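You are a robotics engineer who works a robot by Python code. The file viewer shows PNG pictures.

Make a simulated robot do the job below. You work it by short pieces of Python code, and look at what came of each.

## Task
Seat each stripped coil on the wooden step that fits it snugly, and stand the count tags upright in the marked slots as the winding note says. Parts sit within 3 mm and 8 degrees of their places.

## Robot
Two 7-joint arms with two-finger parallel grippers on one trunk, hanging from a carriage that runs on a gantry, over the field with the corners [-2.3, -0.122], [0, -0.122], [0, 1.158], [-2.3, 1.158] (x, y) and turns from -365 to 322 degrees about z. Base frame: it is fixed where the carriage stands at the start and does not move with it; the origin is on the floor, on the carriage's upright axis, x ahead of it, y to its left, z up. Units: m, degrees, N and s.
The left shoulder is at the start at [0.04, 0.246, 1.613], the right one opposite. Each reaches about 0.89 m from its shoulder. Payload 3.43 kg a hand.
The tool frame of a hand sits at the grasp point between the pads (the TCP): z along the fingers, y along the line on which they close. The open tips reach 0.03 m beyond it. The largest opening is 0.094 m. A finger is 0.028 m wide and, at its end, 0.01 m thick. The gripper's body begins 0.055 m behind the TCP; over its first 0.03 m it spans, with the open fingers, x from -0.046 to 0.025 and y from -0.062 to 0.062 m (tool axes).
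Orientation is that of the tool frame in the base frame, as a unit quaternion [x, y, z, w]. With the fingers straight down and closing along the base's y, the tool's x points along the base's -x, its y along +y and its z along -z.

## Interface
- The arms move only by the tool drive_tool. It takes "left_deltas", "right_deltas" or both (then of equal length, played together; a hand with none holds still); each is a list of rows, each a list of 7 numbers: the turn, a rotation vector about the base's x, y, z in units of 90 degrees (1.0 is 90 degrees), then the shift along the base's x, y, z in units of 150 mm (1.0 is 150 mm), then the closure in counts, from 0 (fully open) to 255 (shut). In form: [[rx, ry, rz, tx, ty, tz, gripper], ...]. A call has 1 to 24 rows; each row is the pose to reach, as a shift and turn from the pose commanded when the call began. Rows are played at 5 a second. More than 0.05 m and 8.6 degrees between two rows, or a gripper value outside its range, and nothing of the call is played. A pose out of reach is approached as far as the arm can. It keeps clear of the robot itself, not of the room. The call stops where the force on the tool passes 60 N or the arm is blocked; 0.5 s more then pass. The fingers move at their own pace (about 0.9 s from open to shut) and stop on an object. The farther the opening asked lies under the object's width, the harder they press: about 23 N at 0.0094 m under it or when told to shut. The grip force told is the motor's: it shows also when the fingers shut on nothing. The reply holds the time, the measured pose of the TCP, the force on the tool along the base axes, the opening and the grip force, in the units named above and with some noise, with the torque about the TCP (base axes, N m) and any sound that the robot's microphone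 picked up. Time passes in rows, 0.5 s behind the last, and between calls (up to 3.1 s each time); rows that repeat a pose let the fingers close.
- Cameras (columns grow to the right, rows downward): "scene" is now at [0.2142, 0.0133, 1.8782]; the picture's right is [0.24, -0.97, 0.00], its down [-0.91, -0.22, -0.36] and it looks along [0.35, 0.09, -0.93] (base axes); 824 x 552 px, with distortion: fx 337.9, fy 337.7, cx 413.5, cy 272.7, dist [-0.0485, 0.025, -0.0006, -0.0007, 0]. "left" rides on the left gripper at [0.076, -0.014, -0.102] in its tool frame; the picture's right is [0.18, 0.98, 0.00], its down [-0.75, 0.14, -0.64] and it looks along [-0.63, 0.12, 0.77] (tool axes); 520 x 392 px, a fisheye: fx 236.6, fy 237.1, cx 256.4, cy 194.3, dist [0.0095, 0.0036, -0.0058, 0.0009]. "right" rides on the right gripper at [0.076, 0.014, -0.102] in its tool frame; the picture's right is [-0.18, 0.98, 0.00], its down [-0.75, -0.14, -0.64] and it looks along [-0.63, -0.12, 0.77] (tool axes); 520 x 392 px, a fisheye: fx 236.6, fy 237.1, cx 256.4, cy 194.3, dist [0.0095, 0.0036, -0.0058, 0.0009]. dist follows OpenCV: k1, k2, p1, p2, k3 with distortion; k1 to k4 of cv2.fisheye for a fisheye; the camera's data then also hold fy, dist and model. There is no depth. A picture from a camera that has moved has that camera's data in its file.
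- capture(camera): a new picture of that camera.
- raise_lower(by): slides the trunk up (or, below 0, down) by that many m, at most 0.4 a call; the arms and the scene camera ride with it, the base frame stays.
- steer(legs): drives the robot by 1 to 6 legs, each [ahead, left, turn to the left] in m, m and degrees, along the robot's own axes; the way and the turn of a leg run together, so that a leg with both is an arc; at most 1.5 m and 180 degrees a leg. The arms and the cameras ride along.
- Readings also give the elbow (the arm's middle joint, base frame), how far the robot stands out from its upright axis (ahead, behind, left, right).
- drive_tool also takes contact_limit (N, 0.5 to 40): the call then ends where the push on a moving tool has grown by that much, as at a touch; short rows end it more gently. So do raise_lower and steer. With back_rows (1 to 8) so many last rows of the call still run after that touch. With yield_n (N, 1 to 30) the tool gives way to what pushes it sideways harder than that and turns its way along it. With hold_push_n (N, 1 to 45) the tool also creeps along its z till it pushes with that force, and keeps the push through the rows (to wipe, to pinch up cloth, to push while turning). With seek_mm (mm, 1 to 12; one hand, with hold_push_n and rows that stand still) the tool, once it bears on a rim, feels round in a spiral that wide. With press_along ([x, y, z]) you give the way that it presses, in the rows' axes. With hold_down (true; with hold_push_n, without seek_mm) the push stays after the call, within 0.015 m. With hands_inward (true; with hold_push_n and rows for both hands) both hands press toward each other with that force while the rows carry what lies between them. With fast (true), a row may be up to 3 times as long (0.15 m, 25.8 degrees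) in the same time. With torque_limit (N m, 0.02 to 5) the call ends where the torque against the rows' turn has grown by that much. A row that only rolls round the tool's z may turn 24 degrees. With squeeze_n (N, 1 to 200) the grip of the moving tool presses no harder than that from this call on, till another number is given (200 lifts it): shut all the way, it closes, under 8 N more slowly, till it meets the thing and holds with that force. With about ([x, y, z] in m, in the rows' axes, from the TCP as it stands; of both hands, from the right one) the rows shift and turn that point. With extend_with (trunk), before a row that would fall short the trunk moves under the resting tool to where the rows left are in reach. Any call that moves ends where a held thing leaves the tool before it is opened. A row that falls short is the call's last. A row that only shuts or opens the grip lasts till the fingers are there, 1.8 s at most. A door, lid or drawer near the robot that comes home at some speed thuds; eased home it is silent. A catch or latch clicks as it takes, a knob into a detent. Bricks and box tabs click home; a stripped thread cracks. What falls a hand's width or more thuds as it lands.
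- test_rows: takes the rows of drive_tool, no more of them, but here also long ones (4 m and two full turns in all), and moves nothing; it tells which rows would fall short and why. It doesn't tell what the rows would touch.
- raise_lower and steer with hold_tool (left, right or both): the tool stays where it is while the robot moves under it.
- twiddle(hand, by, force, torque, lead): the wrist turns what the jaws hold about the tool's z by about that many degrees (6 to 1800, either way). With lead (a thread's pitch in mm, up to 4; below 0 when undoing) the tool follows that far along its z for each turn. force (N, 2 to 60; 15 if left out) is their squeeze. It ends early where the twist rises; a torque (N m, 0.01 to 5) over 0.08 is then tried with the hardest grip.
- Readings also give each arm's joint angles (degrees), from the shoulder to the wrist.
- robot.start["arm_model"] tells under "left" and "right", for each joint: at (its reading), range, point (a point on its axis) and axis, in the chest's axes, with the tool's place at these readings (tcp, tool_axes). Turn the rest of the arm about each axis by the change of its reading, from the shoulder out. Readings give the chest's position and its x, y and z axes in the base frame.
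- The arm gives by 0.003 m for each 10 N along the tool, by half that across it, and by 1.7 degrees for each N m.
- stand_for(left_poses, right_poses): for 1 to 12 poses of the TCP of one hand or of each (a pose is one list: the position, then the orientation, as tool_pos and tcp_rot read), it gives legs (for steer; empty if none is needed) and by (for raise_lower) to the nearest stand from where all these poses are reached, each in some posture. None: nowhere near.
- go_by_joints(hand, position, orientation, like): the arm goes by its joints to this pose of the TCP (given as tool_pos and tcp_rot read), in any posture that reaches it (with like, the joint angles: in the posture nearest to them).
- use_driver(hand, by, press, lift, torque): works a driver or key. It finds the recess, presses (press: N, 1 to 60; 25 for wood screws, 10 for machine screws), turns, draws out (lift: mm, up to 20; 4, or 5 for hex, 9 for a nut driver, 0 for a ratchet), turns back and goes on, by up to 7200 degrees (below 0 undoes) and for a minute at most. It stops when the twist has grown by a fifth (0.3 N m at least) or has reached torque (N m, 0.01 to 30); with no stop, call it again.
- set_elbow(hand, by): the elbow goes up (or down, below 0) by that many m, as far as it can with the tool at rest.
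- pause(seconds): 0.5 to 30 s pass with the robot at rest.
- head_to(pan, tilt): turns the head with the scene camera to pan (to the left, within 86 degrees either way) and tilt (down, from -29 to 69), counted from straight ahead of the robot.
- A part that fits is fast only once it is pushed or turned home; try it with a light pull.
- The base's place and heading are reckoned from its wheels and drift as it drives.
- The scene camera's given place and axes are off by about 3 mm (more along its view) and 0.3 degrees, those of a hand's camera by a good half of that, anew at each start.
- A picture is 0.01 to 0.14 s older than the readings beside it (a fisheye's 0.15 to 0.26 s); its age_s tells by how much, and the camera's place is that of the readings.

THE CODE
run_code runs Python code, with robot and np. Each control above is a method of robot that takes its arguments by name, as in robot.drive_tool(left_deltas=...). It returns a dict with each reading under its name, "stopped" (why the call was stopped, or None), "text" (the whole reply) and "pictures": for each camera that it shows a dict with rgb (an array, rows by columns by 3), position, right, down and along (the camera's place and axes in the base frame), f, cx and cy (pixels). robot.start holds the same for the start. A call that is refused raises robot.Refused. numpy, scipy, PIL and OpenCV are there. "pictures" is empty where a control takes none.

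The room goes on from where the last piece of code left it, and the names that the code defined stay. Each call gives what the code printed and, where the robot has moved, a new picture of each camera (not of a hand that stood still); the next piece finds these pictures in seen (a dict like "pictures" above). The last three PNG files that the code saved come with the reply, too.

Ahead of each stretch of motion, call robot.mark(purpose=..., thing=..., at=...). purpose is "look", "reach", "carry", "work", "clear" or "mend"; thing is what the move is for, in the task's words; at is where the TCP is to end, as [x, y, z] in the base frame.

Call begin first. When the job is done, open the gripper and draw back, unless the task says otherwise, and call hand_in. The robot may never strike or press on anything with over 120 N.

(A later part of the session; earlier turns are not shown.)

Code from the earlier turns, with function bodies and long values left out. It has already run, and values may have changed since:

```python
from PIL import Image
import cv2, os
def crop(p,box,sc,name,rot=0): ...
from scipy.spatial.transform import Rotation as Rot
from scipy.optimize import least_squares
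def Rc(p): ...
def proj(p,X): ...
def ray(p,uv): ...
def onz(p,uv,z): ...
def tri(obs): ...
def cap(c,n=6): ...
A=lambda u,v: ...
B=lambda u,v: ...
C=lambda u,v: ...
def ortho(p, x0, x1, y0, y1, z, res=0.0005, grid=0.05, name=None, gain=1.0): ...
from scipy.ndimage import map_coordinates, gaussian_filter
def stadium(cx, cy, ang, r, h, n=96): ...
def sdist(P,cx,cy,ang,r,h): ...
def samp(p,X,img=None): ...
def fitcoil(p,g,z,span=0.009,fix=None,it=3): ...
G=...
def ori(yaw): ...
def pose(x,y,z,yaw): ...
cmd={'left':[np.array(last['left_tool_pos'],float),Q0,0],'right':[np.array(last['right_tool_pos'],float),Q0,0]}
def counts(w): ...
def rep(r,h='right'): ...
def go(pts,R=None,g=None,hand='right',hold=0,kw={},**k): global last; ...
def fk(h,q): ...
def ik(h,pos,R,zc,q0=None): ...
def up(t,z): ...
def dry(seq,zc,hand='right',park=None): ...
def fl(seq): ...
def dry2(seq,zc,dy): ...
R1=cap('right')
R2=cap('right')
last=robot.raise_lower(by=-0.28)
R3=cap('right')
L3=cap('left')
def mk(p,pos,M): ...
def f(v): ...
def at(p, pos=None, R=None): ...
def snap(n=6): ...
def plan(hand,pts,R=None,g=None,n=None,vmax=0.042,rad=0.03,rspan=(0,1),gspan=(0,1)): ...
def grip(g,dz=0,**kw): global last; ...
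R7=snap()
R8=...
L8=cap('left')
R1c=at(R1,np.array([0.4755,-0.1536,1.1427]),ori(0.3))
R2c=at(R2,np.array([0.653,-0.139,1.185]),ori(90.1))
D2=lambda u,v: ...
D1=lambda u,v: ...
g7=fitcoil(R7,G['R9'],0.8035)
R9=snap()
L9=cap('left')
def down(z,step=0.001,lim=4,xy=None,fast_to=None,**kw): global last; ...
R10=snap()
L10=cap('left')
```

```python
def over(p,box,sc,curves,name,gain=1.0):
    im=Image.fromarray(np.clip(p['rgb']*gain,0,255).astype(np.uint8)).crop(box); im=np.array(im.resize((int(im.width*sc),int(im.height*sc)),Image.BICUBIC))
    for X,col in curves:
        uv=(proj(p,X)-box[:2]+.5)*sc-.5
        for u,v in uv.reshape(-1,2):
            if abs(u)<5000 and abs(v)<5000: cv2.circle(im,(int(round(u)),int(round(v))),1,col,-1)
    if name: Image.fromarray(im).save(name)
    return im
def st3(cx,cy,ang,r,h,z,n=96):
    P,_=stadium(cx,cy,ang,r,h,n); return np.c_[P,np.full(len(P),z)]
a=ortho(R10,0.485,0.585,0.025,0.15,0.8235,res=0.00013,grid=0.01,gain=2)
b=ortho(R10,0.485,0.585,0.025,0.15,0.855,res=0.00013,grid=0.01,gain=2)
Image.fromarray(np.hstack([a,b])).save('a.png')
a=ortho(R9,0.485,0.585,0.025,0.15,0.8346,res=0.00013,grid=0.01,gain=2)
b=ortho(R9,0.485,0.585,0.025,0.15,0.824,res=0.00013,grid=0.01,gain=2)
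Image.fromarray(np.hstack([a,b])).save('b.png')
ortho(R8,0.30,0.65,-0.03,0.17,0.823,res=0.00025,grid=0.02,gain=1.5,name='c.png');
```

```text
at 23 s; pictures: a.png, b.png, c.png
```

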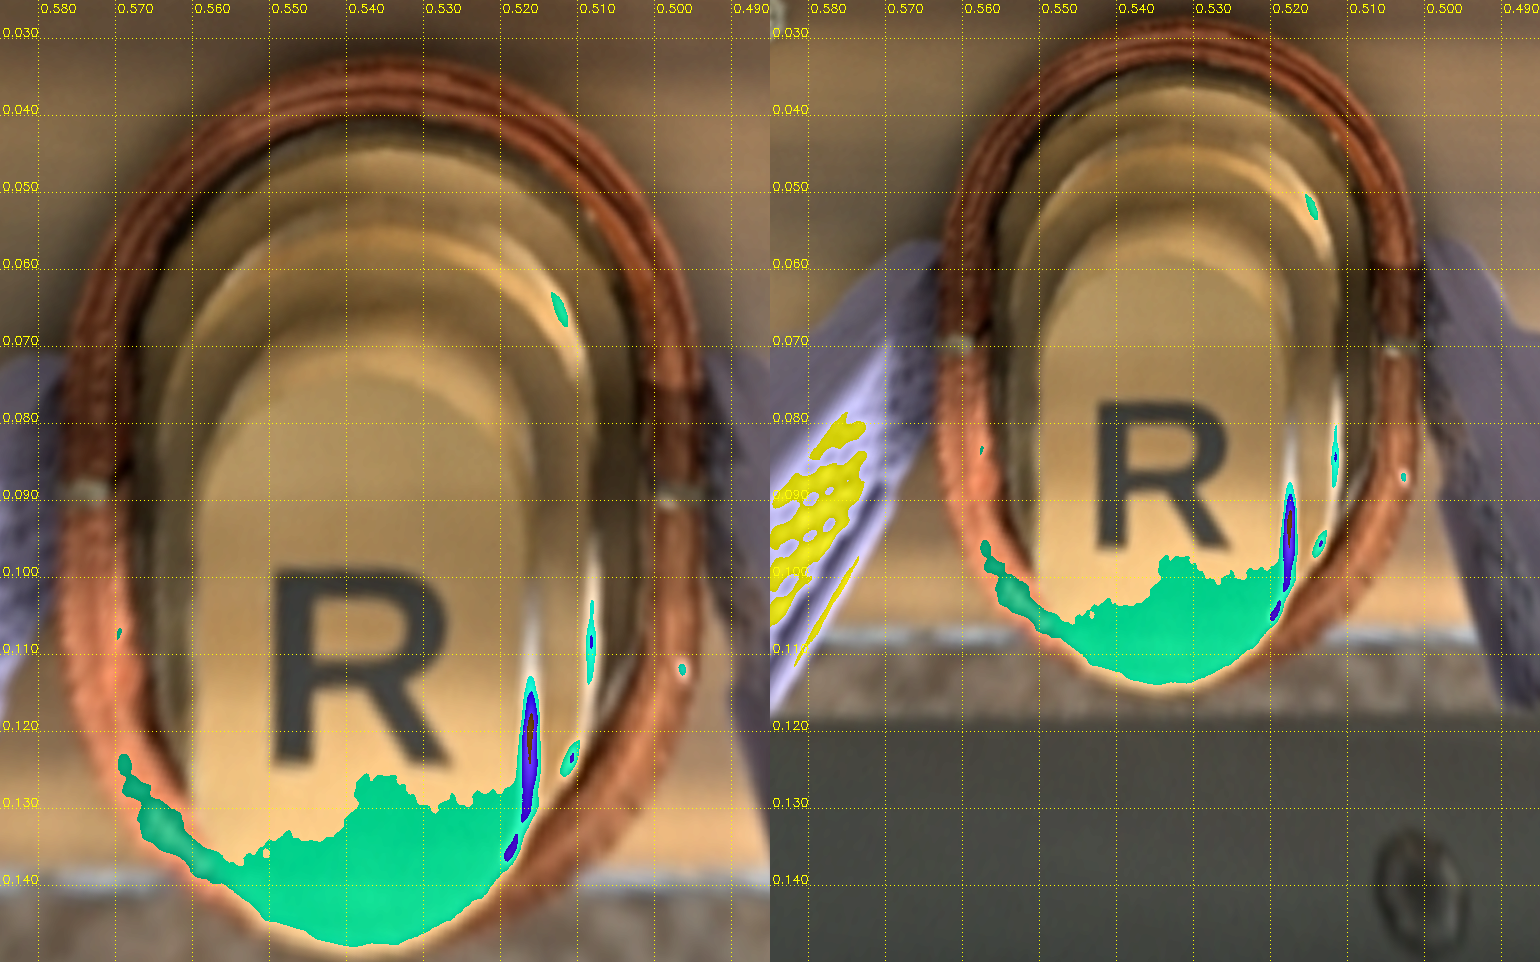

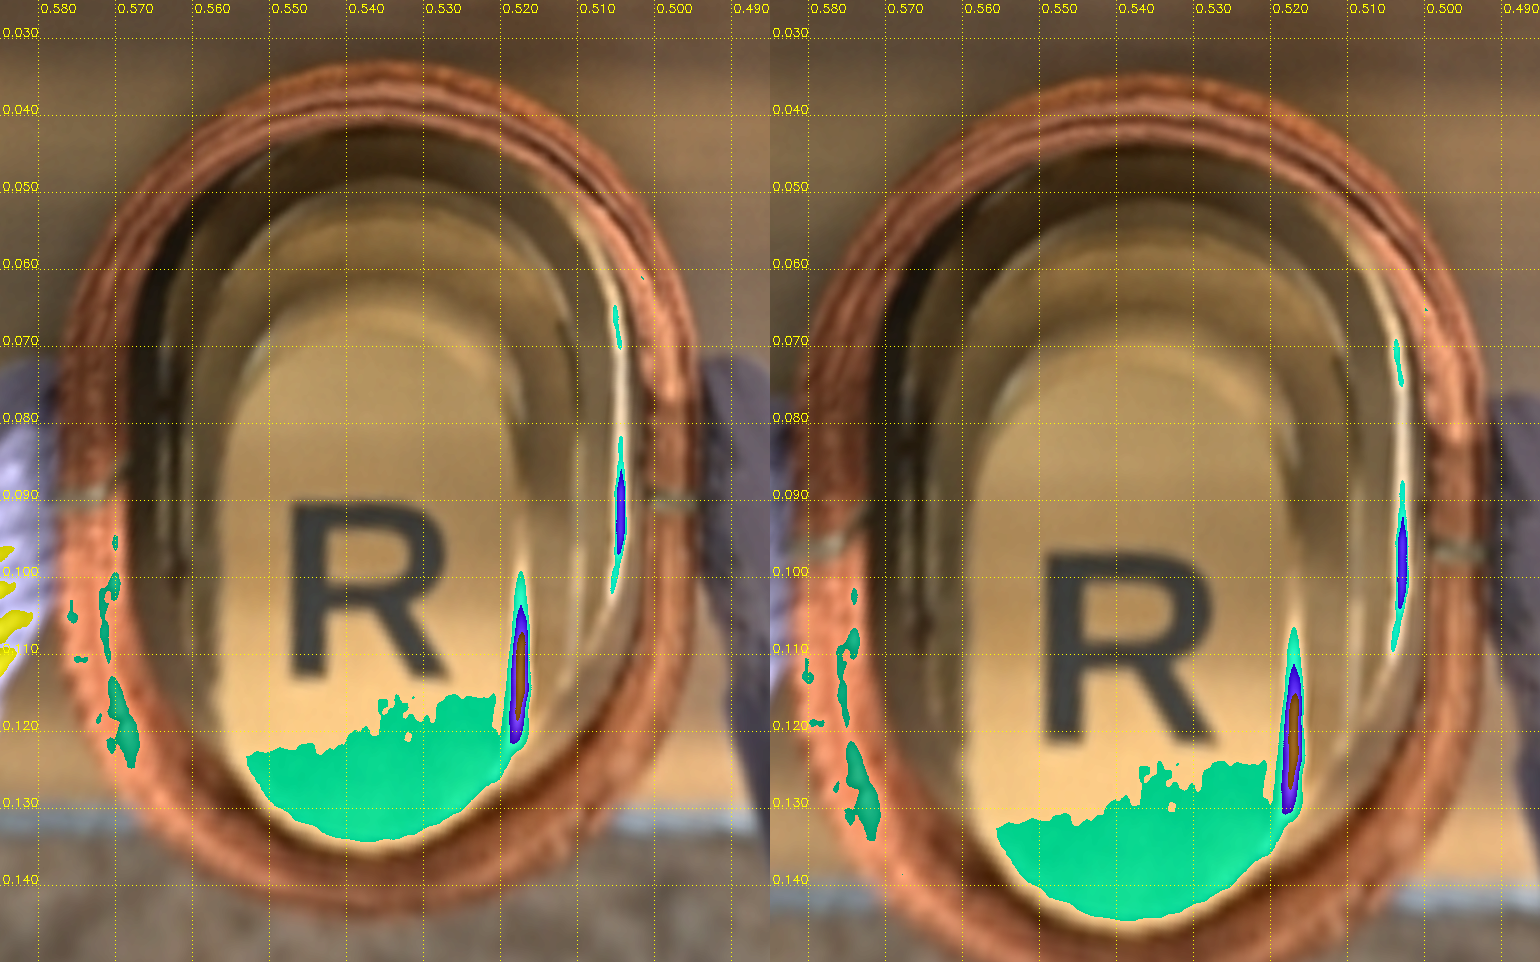

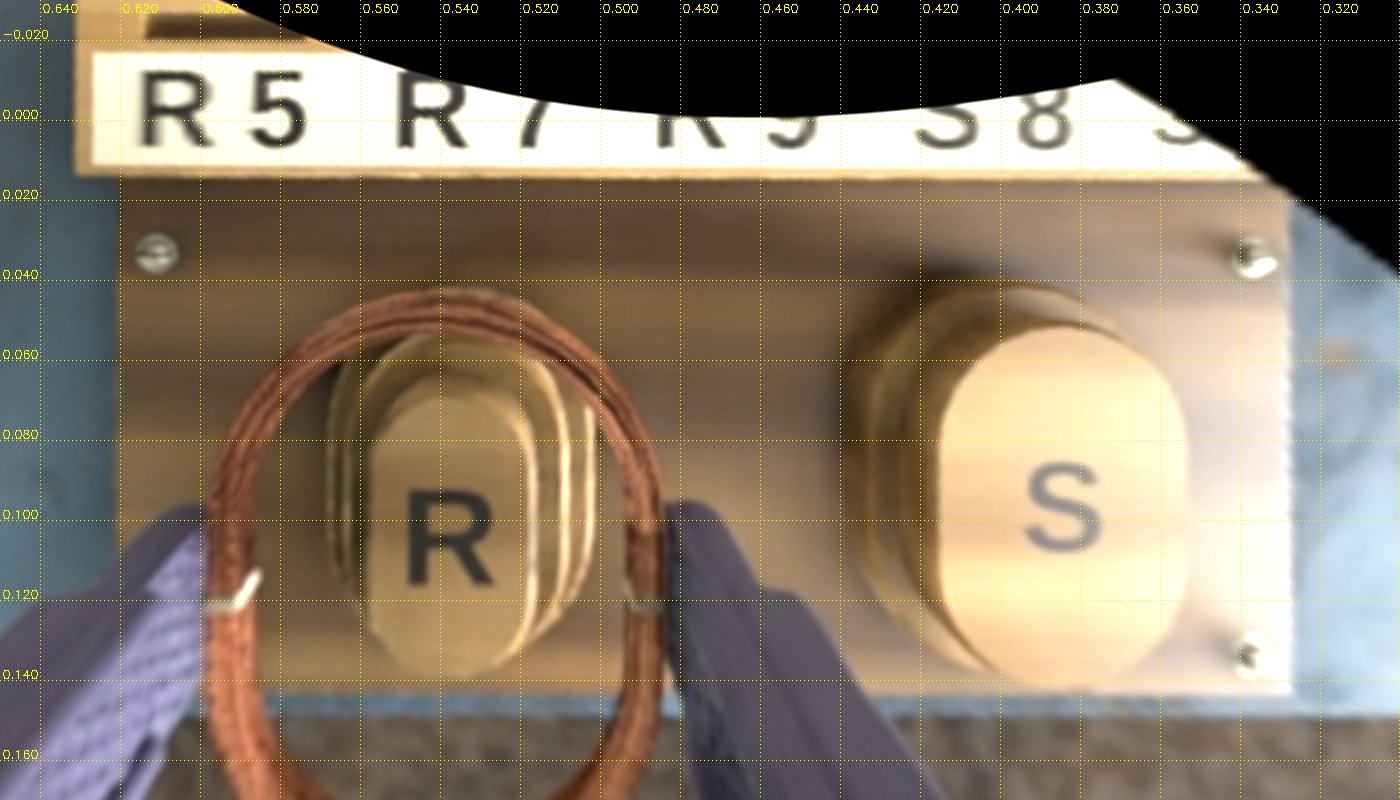

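```python
down(0.836,lim=11,xy=(0.5342,0.0856),step=0.0012)
R11=snap(); L11=cap('left')
over(R11,(165,50,355,240),6,[],'a.png',1.6)
crop(L11,(0,100,130,260),6,'c.png');
```

```text
rows z [0.8488 0.8476 0.8465 0.8453 0.8441 0.843  0.8418 0.8406 0.8395 0.8383 0.8372 0.836 ]
right pos [0.5343, 0.0868, 0.8484] rpy [ 0.08  0.08 90.49] F [0.3, 0.7, -1.0] M [0.01, -0.01, 0.04] w 0.0821 gf 10.5 stop stopped in row 7 (right hand): the force on the tool changed by as much as was asked; the commanded pose now lies on the row's line, as far along as the tool got
   | right joints allow a turn about the tool's z of: [320.0, -170.0]
   | stopped in row 7 (right hand): the force on the tool changed by as much as was asked; the commanded pose now lies on the row's line, as far along as the tool got
   cmd [0.5342 0.0856 0.8483] cam->tcp [0.5354 0.0859 0.8474] [ 0.16  0.16 90.54]
at 25 s; pictures: scene, a.png, c.png
```

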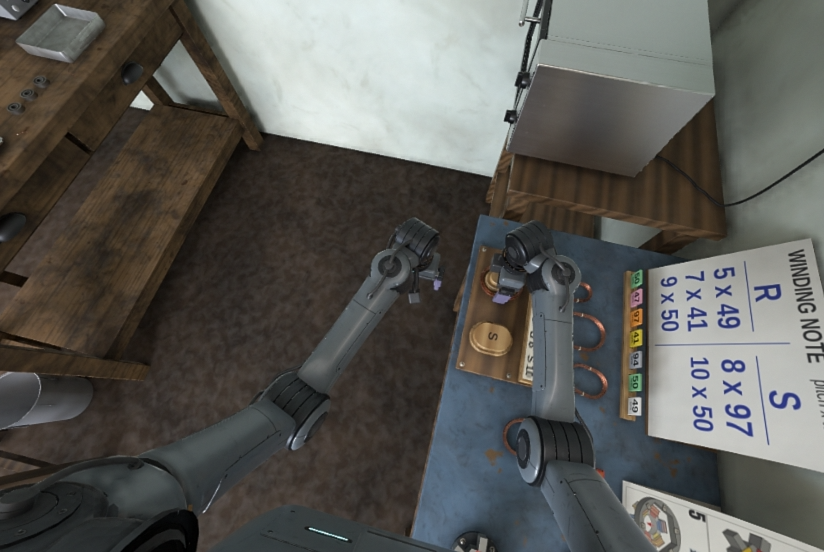

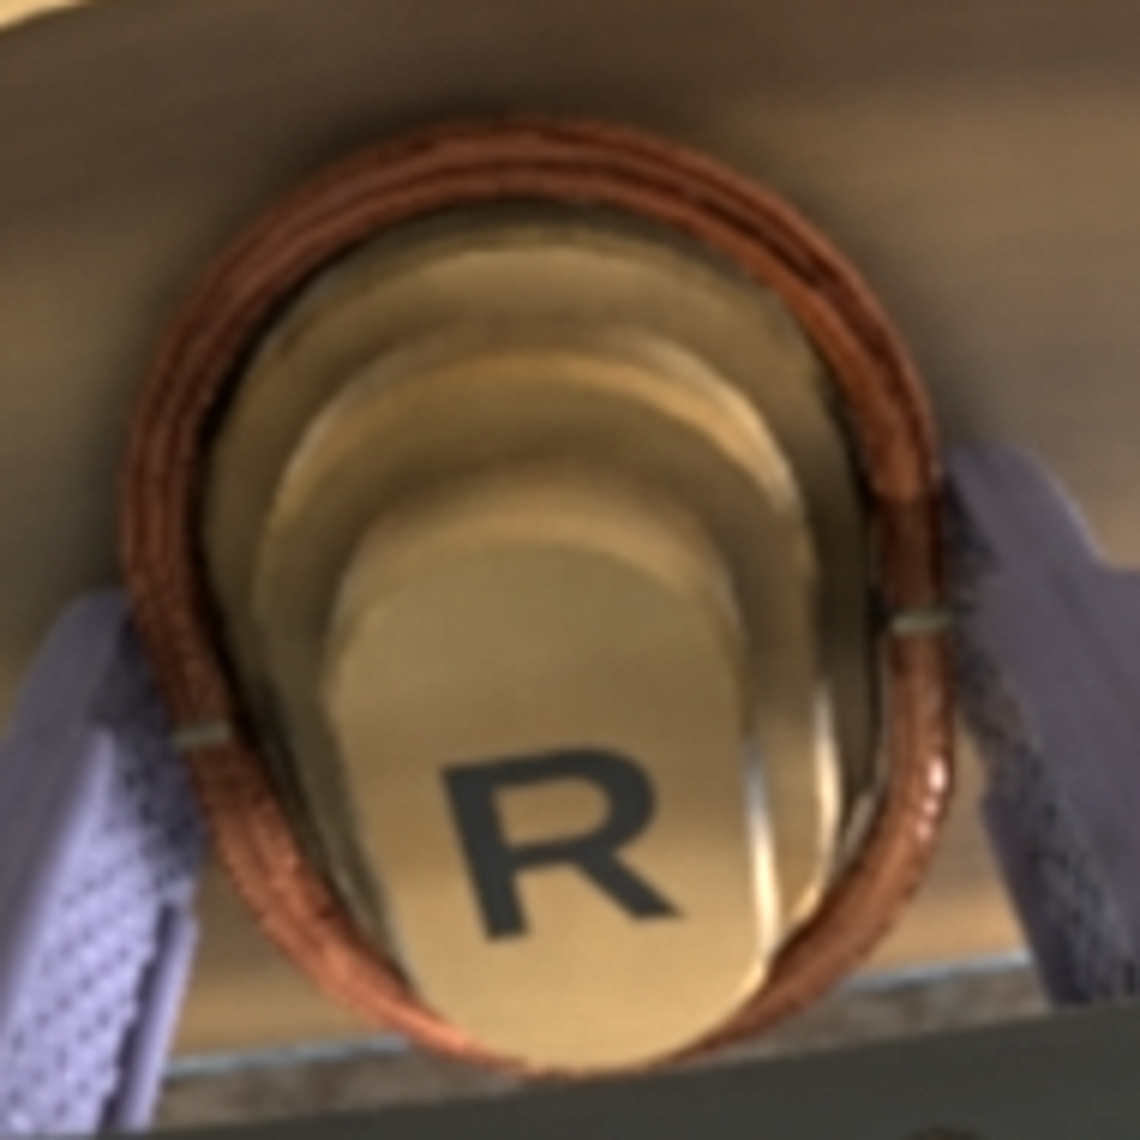

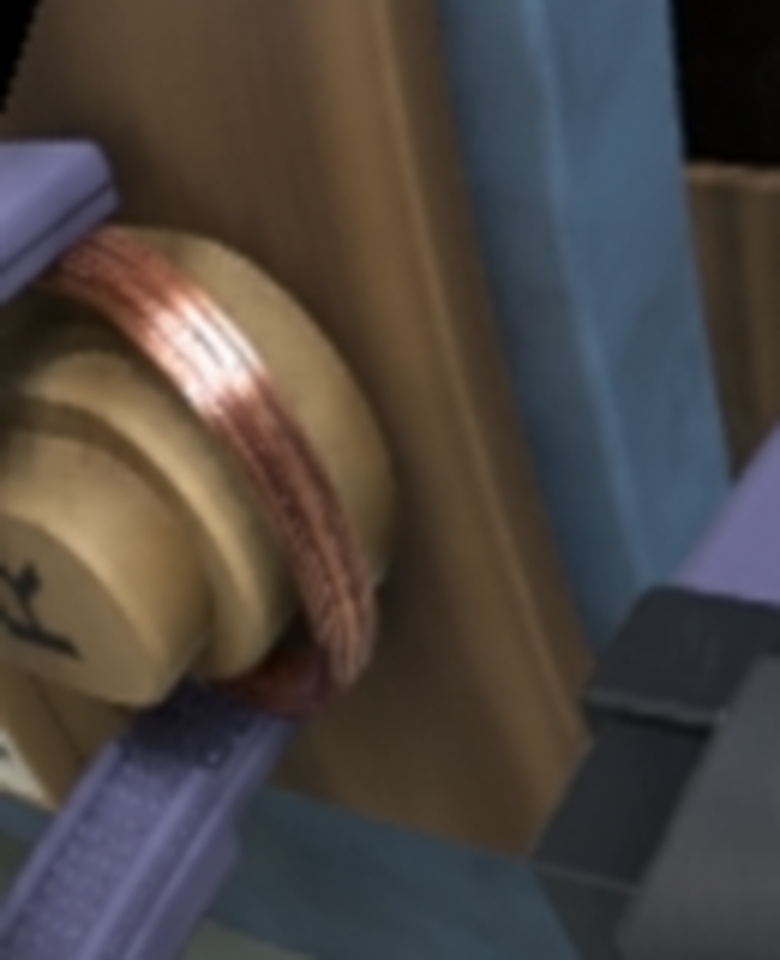

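```python
E=lambda pts:(np.array(pts,float)+.5)/6-.5+[165,50]
F=lambda pts:(np.array(pts,float)+.5)/6-.5+[0,100]
def curve_res(p,X,uv):
    c=proj(p,X); d=np.linalg.norm(uv[:,None]-c[None],axis=2); k=d.argmin(1)
    t=c[(k+1)%len(c)]-c[k-1]; t/=np.linalg.norm(t,axis=1)[:,None]; e=uv-c[k]
    return e[:,0]*t[:,1]-e[:,1]*t[:,0]
def coil3(v,r=0.0374,h=0.0128,n=400):
    return Rot.from_rotvec(v[3:6],degrees=True).apply(st3(0,0,0,r,h,0,n))+v[:3]
def ridge(p,X,span=11):
    c=proj(p,X); t=np.roll(c,-1,0)-np.roll(c,1,0); t/=np.linalg.norm(t,axis=1)[:,None]; nn=np.c_[t[:,1],-t[:,0]]
    im=p['rgb'].astype(float); red=(im[...,0]-im[...,1])/(im[...,0]+im[...,1]+10); s=np.linspace(-span,span,89); out=[]
    for a,b in zip(c,nn):
        q=a+b*s[:,None]; v=map_coordinates(red,[q[:,1],q[:,0]],order=1); k=v.argmax()
        lo,hi=v[:k+1].min(),v[k:].min()
        if v[k]-max(lo,hi)<0.07: continue
        i=k;j=k
        while i>0 and v[i]>(v[k]+lo)/2:i-=1
        while j<88 and v[j]>(v[k]+hi)/2:j+=1
        out.append((*(a+b*(s[i]+s[j])/2),s[j]-s[i]))
    o=np.array(out); return o[o[:,2]>9.5,:2]
def fit6(p,v,r=0.0374):
    v=np.array(v,float)
    for _ in range(4):
        uv=ridge(p,coil3(v,r,n=80)); s_=least_squares(lambda v:curve_res(p,coil3(v,r),uv),v,x_scale=[.001]*3+[1]*3,loss='soft_l1',f_scale=0.4,diff_step=None); v=s_.x
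    return v,len(uv),np.std(s_.fun).round(2)
for n,p,z,a in (('R8',R8,.8706,0),('R9',R9,.8346,0),('R10',R10,.8235,4),('R11',R11,.822,8)): print(n,fit6(p,[.5355,.088,z,a,0,0]))
ed={'b9':[(75,223),(130,224),(200,235),(250,263),(310,335),(365,420),(395,480),(392,540)],
't9':[(0,287),(60,286),(130,295),(180,322),(230,380),(290,470),(330,550),(328,590)],
'b7':[(30,320),(100,322),(160,335),(210,385),(260,445),(300,510),(305,560)],
't7':[(0,392),(60,393),(110,410),(160,455),(210,520),(245,590),(245,630)],
'b5':[(30,430),(90,440),(140,480),(190,545),(205,600)],
't5':[(0,513),(40,520),(90,570),(130,630),(148,675),(125,703),(60,690),(0,655)]}
def fm(v):
    cx,cy,z0,H,r,c=v; o={}
    for i,k in enumerate('975'):
        o['b'+k]=st3(cx,cy,0,r-.0075*i,.0128,z0+H*i,300); o['t'+k]=st3(cx,cy,0,r-.0075*i-c,.0128,z0+H*(i+1),300)
    return o
s_=least_squares(lambda v:np.concatenate([curve_res(L3,X,F(ed[k])) for k,X in fm(v).items()]),[.535,.089,.81,.015,.0325,.002],x_scale=.001); print(s_.x,np.std(s_.fun))
over(L3,(0,100,130,260),6,[(X[::3],(0,255,0)) for X in fm(s_.x).values()],'c.png')
v=s_.x.copy(); v[:3]=[.5345,.088,.809]
a=over(R8,(185,55,330,235),6,[(X[::5],(0,255,0)) for X in fm(v).values()],None,1.5)
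b=over(R11,(185,55,330,235),6,[(X[::5],(0,255,0)) for X in fm(v).values()],None,1.5)
Image.fromarray(np.hstack([a,b])).save('a.png')
```

```text
R8 (array([ 0.535 ,  0.089 ,  0.8713, -0.6661, -1.1854, -0.148 ]), 70, np.float64(0.34))
R9 (array([ 0.535 ,  0.0871,  0.8334,  2.5198, -2.2096,  0.8141]), 60, np.float64(0.52))
R10 (array([ 0.5348,  0.0874,  0.8229,  6.8096, -1.0083,  1.085 ]), 59, np.float64(0.44))
R11 (array([ 0.5342,  0.0875,  0.8224,  8.8925, -2.957 ,  1.9483]), 60, np.float64(0.39))
[0.5389 0.0829 0.8035 0.0147 0.0342 0.0015] 0.8118166801650181
at 25 s; pictures: c.png, a.png
```

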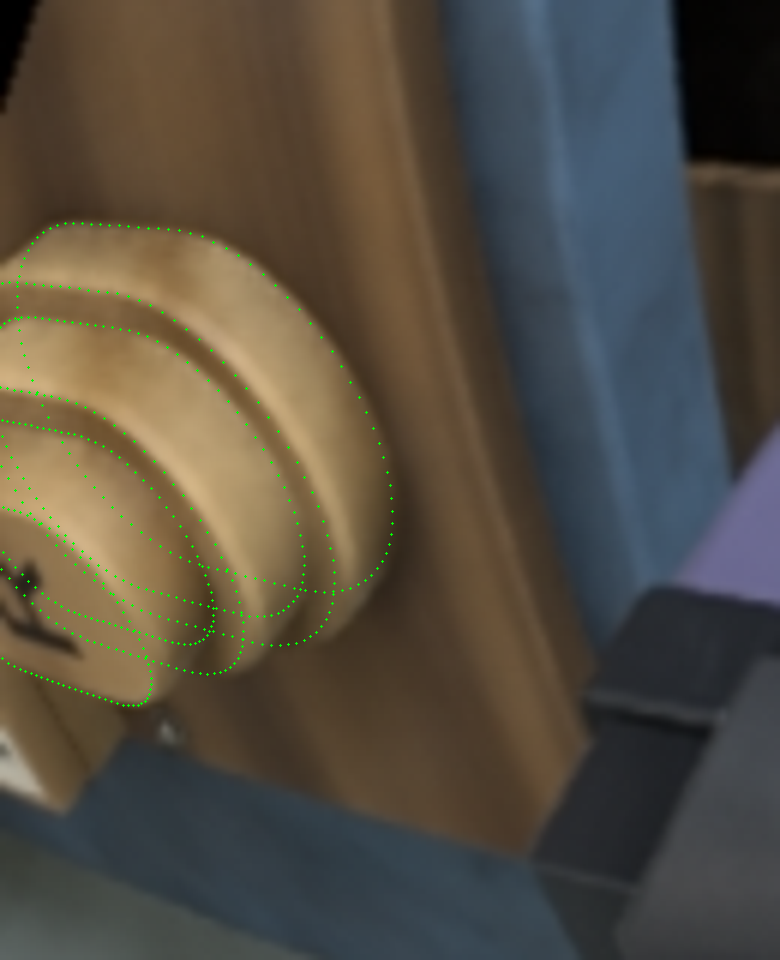

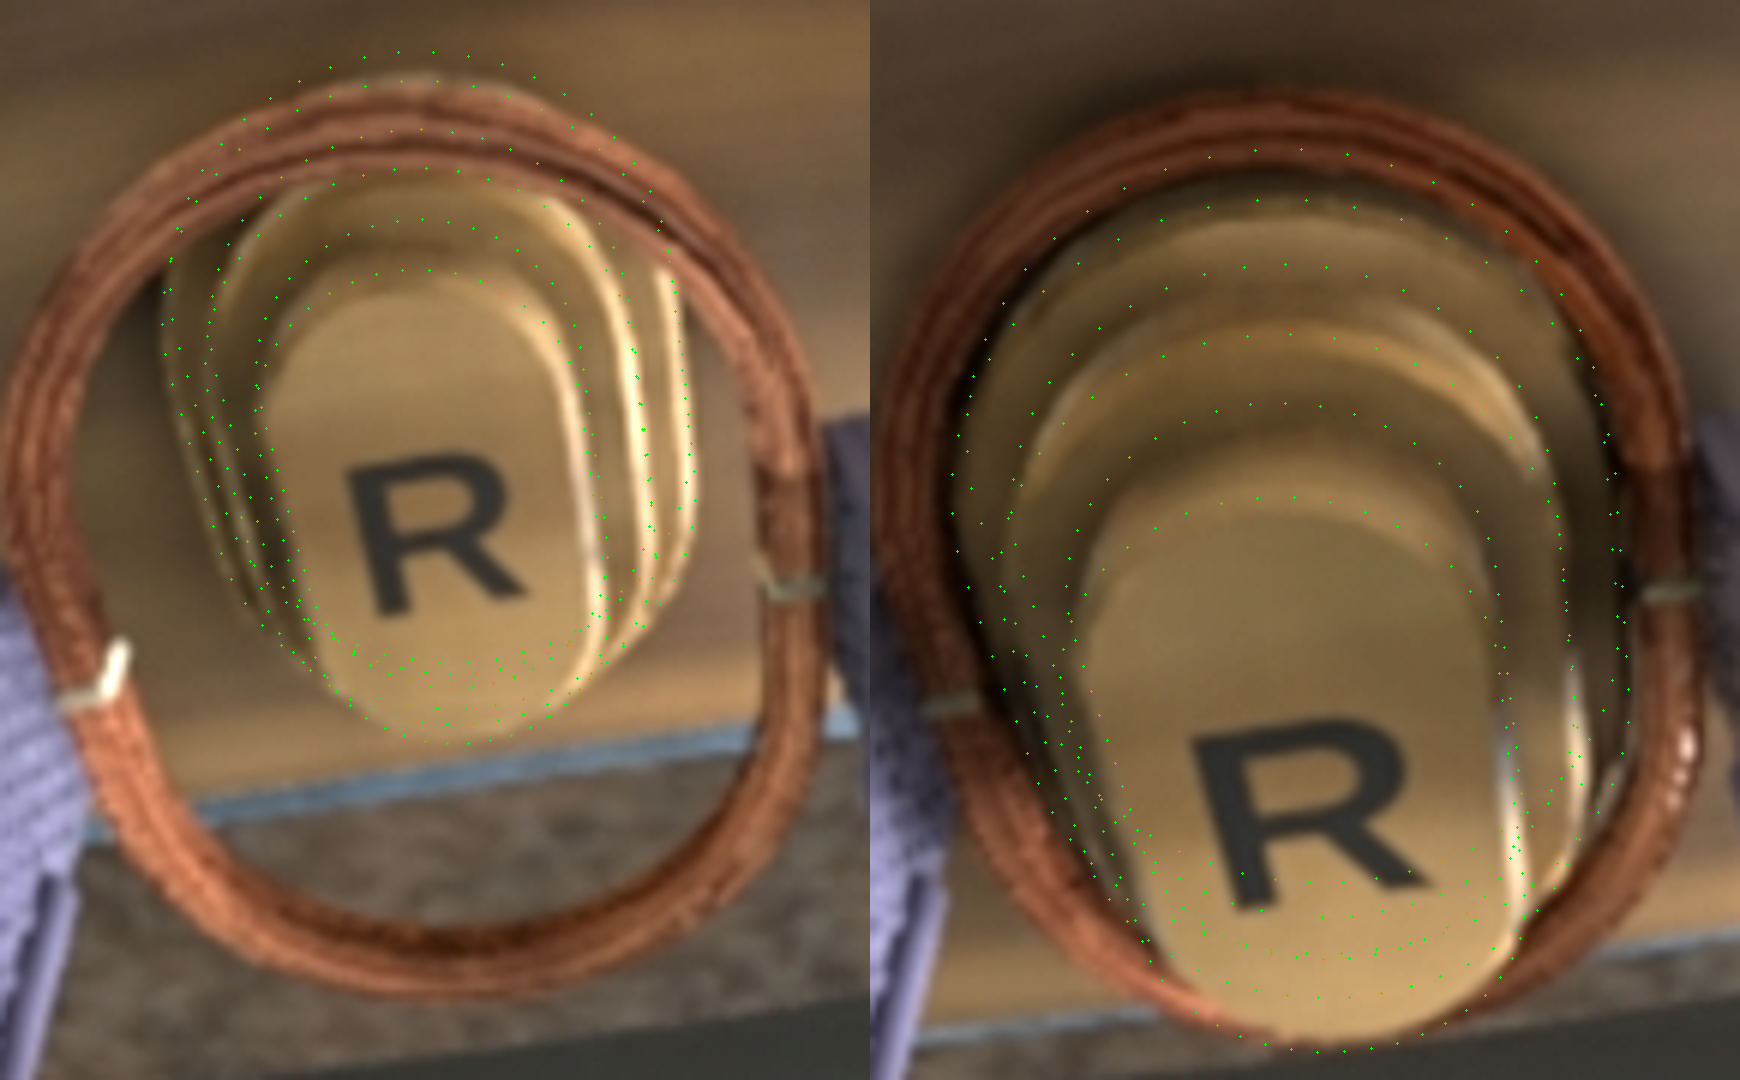

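```python
robot.mark(purpose='mend',thing='stripped coil for step R9',at=[0.5342,0.088,0.839])
last=robot.drive_tool(right_deltas=[[0,0,0,0,d/0.15,0,255] for d in (0.0008,0.0016,0.0024)],contact_limit=5); rep(last)
cmd['right'][0][1]+=0.0024
R12=snap(); L12=cap('left'); print(fit6(R12,[.5345,.089,.8224,8,0,0]))
over(R12,(165,50,355,240),6,[],'a.png',1.6)
crop(L12,(0,100,130,260),6,'c.png');
```

```text
right pos [0.5346, 0.0875, 0.8494] rpy [ 0.08  0.08 90.49] F [-0.1, -0.7, -0.7] M [-0.01, 0.01, 0.03] w 0.0821 gf 11.3 stop None
   | right joints allow a turn about the tool's z of: [320.0, -170.0]
   cmd [0.5342 0.088  0.8483] cam->tcp [0.5364 0.088  0.8472] [ 0.19  0.12 90.53]
(array([ 0.5344,  0.0897,  0.823 ,  7.8074, -1.4388,  1.1879]), 61, np.float64(0.47))
at 25 s; pictures: scene, a.png, c.png
```

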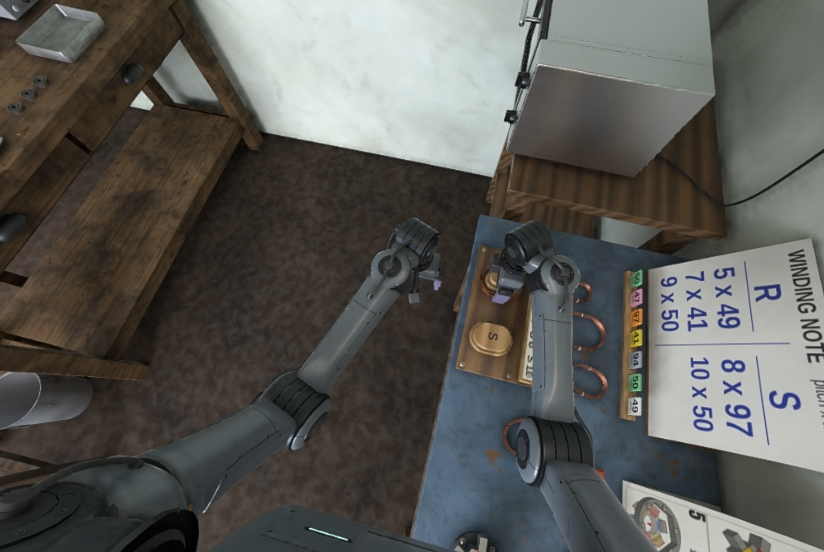

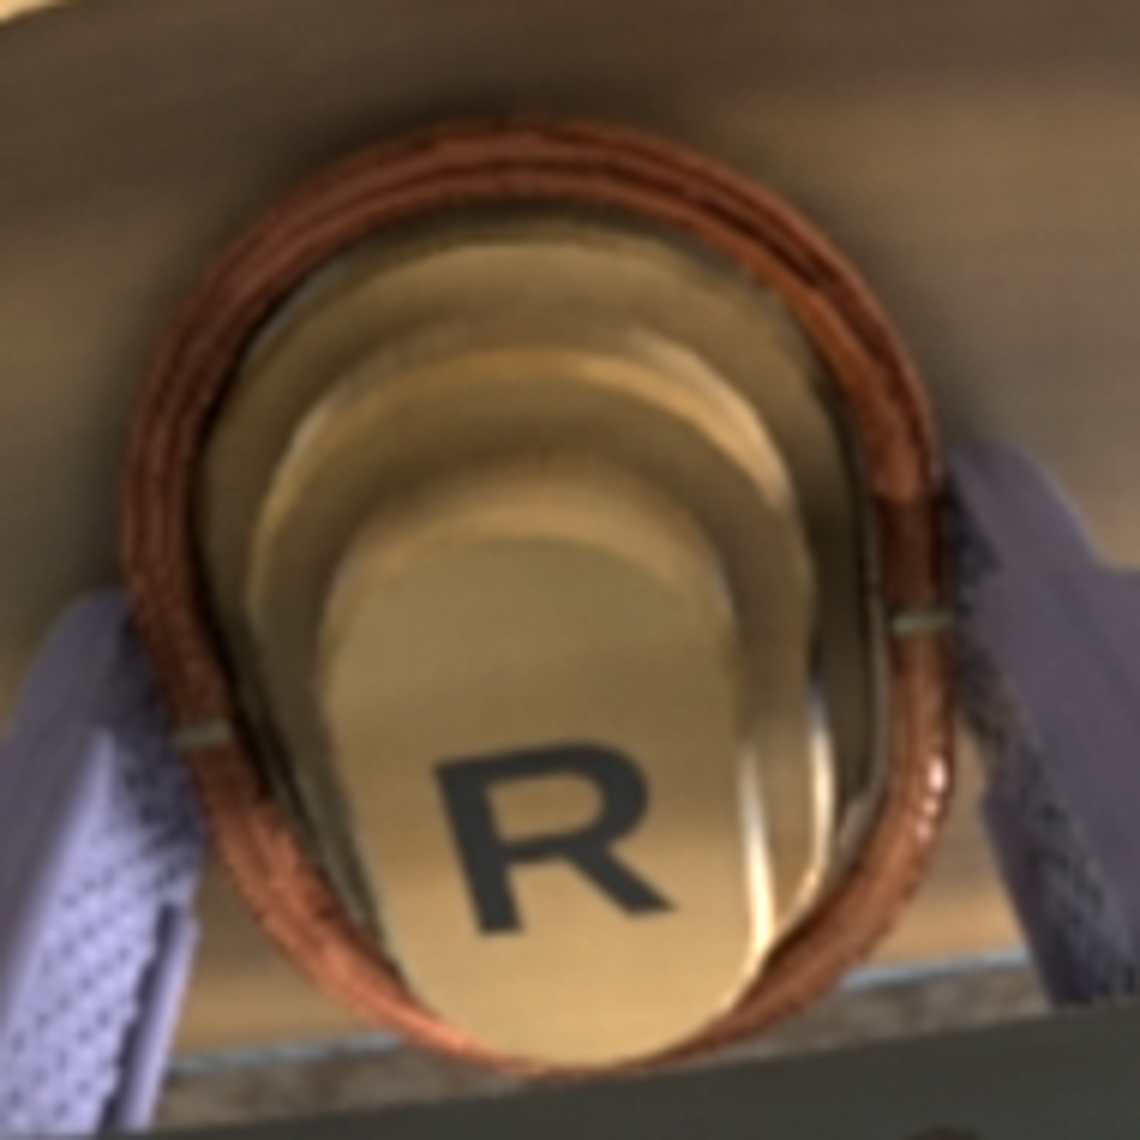

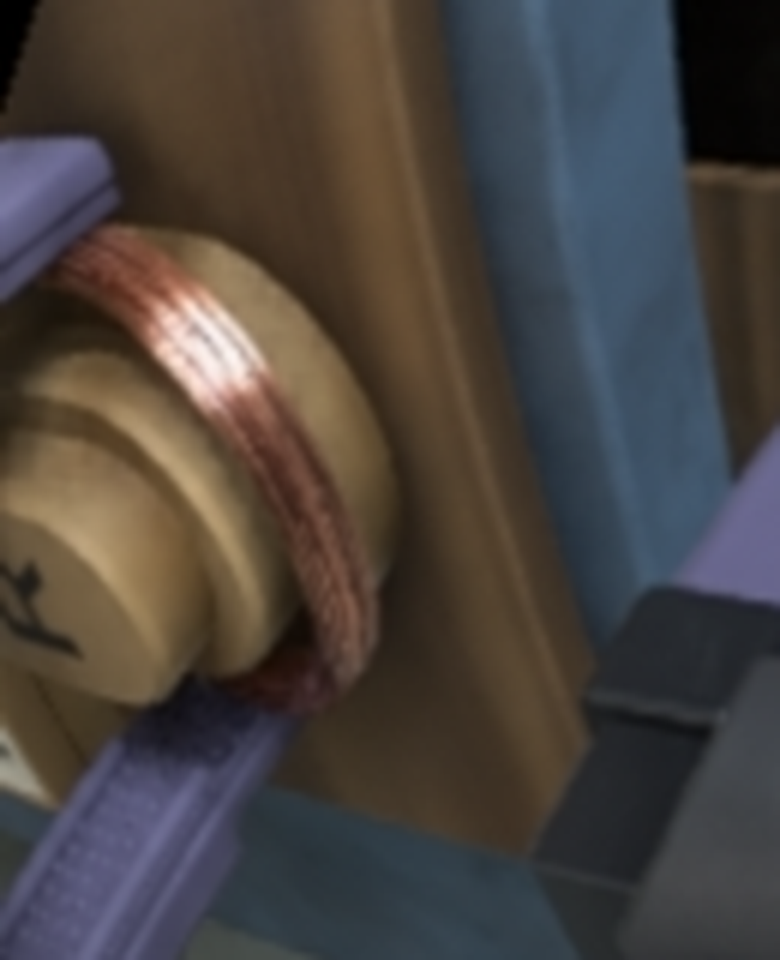

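```python
robot.mark(purpose='carry',thing='stripped coil for step R9',at=[0.5344,0.088,0.839])
down(0.835,lim=11,xy=(0.5345,0.088),step=0.0012)
R13=snap(); L13=cap('left'); print(fit6(R13,[.5345,.089,cmd['right'][0][2]-.026,4,0,0]))
over(R13,(165,50,355,240),6,[],'a.png',1.6)
crop(L13,(0,100,130,260),6,'c.png');
```

```text
rows z [0.8472 0.8461 0.845  0.8439 0.8428 0.8416 0.8405 0.8394 0.8383 0.8372 0.8361 0.835 ]
right pos [0.5352, 0.0881, 0.8429] rpy [ 0.08  0.08 90.57] F [-1.0, 0.3, 1.0] M [0.07, -0.06, 0.02] w 0.082 gf 11.2 stop stopped in row 12 (right hand): the force on the tool changed by as much as was asked; the commanded pose now lies on the row's line, as far along as the tool got
   | right joints allow a turn about the tool's z of: [320.0, -170.0]
   | stopped in row 12 (right hand): the force on the tool changed by as much as was asked; the commanded pose now lies on the row's line, as far along as the tool got
   cmd [0.5345 0.088  0.8421] cam->tcp [0.5361 0.0873 0.8405] [-0.04  0.14 90.68]
(array([ 0.5347,  0.0894,  0.8198,  5.578 , -2.6748,  1.2941]), 47, np.float64(0.36))
at 28 s; pictures: scene, right, a.png, c.png
```

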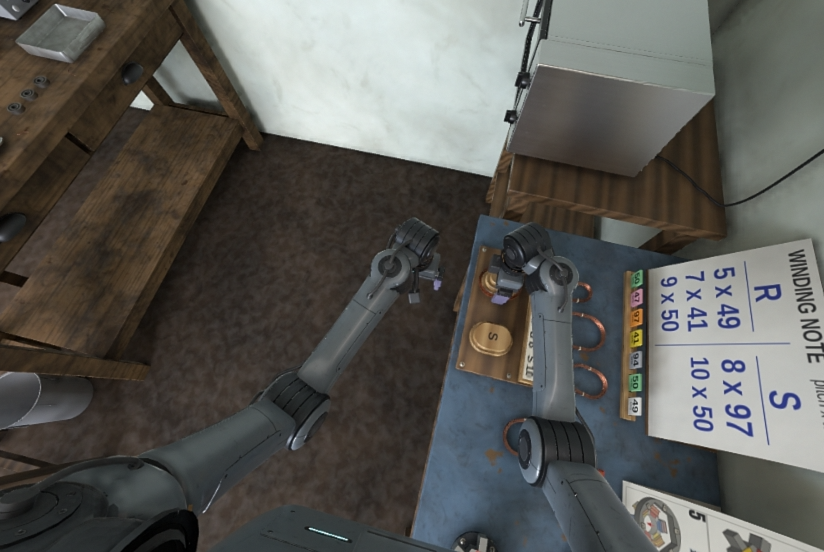

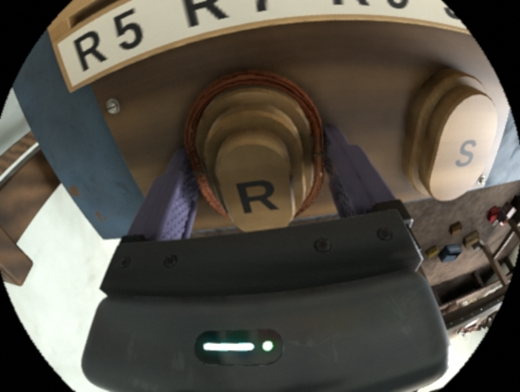

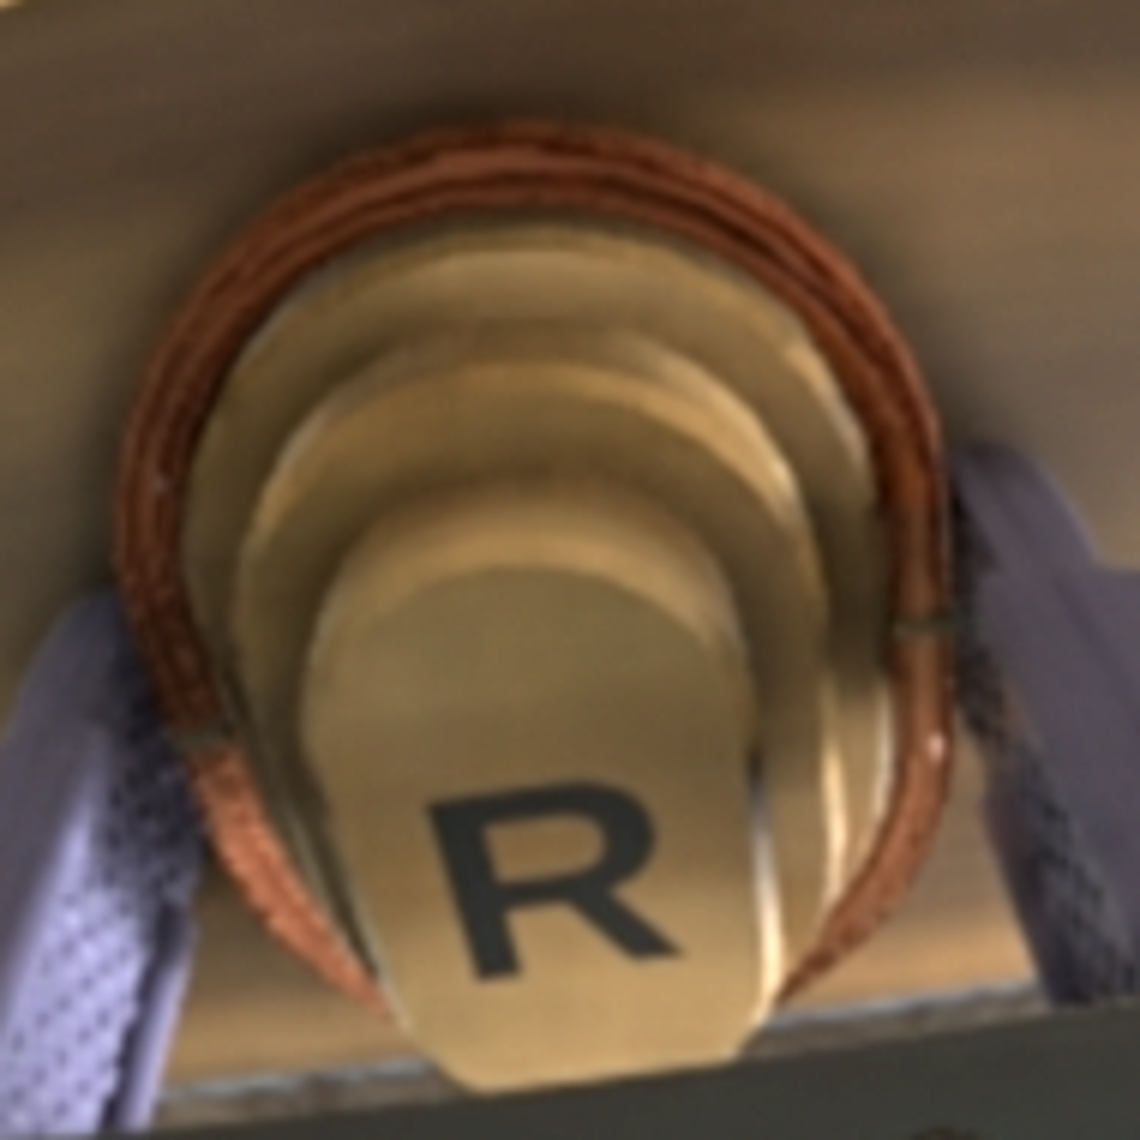

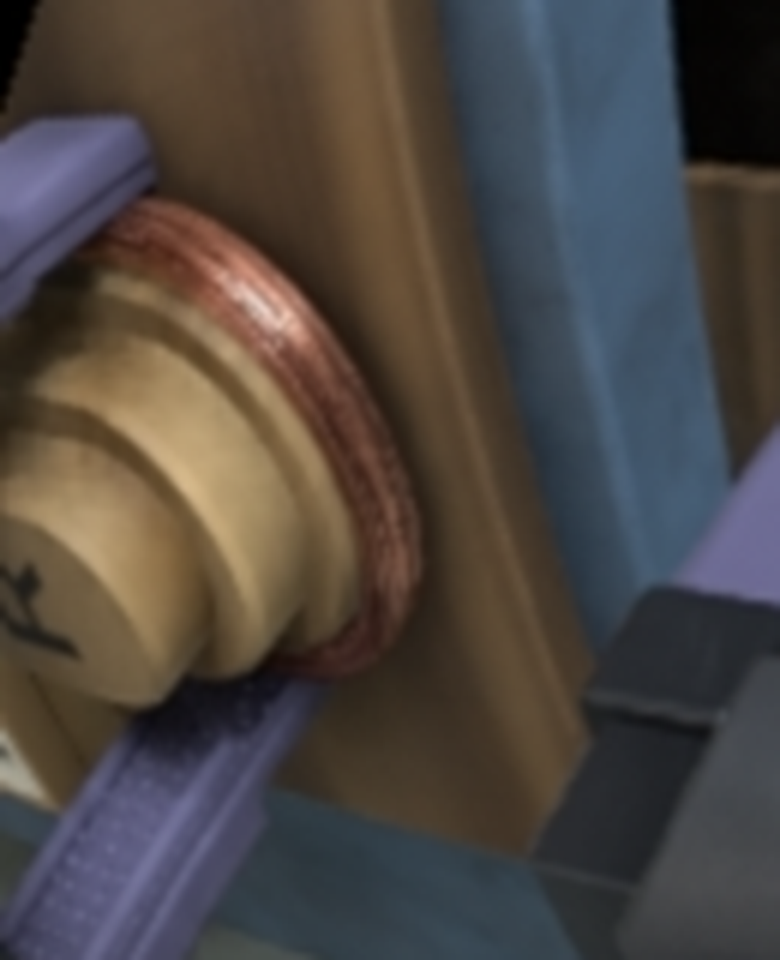

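```python
robot.mark(purpose='clear',thing='stripped coil for step R9',at=[0.5345,0.088,0.90])
grip(0,dz=0.001)
R14=snap(); L14=cap('left'); print(fit6(R14,[.5345,.089,.816,0,0,0]))
over(R14,(165,50,355,240),6,[],'a.png',1.6)
crop(L14,(0,100,130,260),6,'c.png');
```

```text
right pos [0.5343, 0.0883, 0.8414] rpy [ 0.08  0.08 90.57] F [-0.4, 0.8, 0.5] M [0.03, 0.03, -0.02] w 0.0939 gf 0.0 stop None
   | right joints allow a turn about the tool's z of: [320.0, -170.0]
   cmd [0.5345 0.088  0.8431] cam->tcp [0.5359 0.0881 0.8419] [-0.05  0.16 90.59]
(array([ 0.5348,  0.0896,  0.8201,  5.8792, -2.8966,  1.1436]), 44, np.float64(0.39))
at 29 s; pictures: scene, right, a.png, c.png
```

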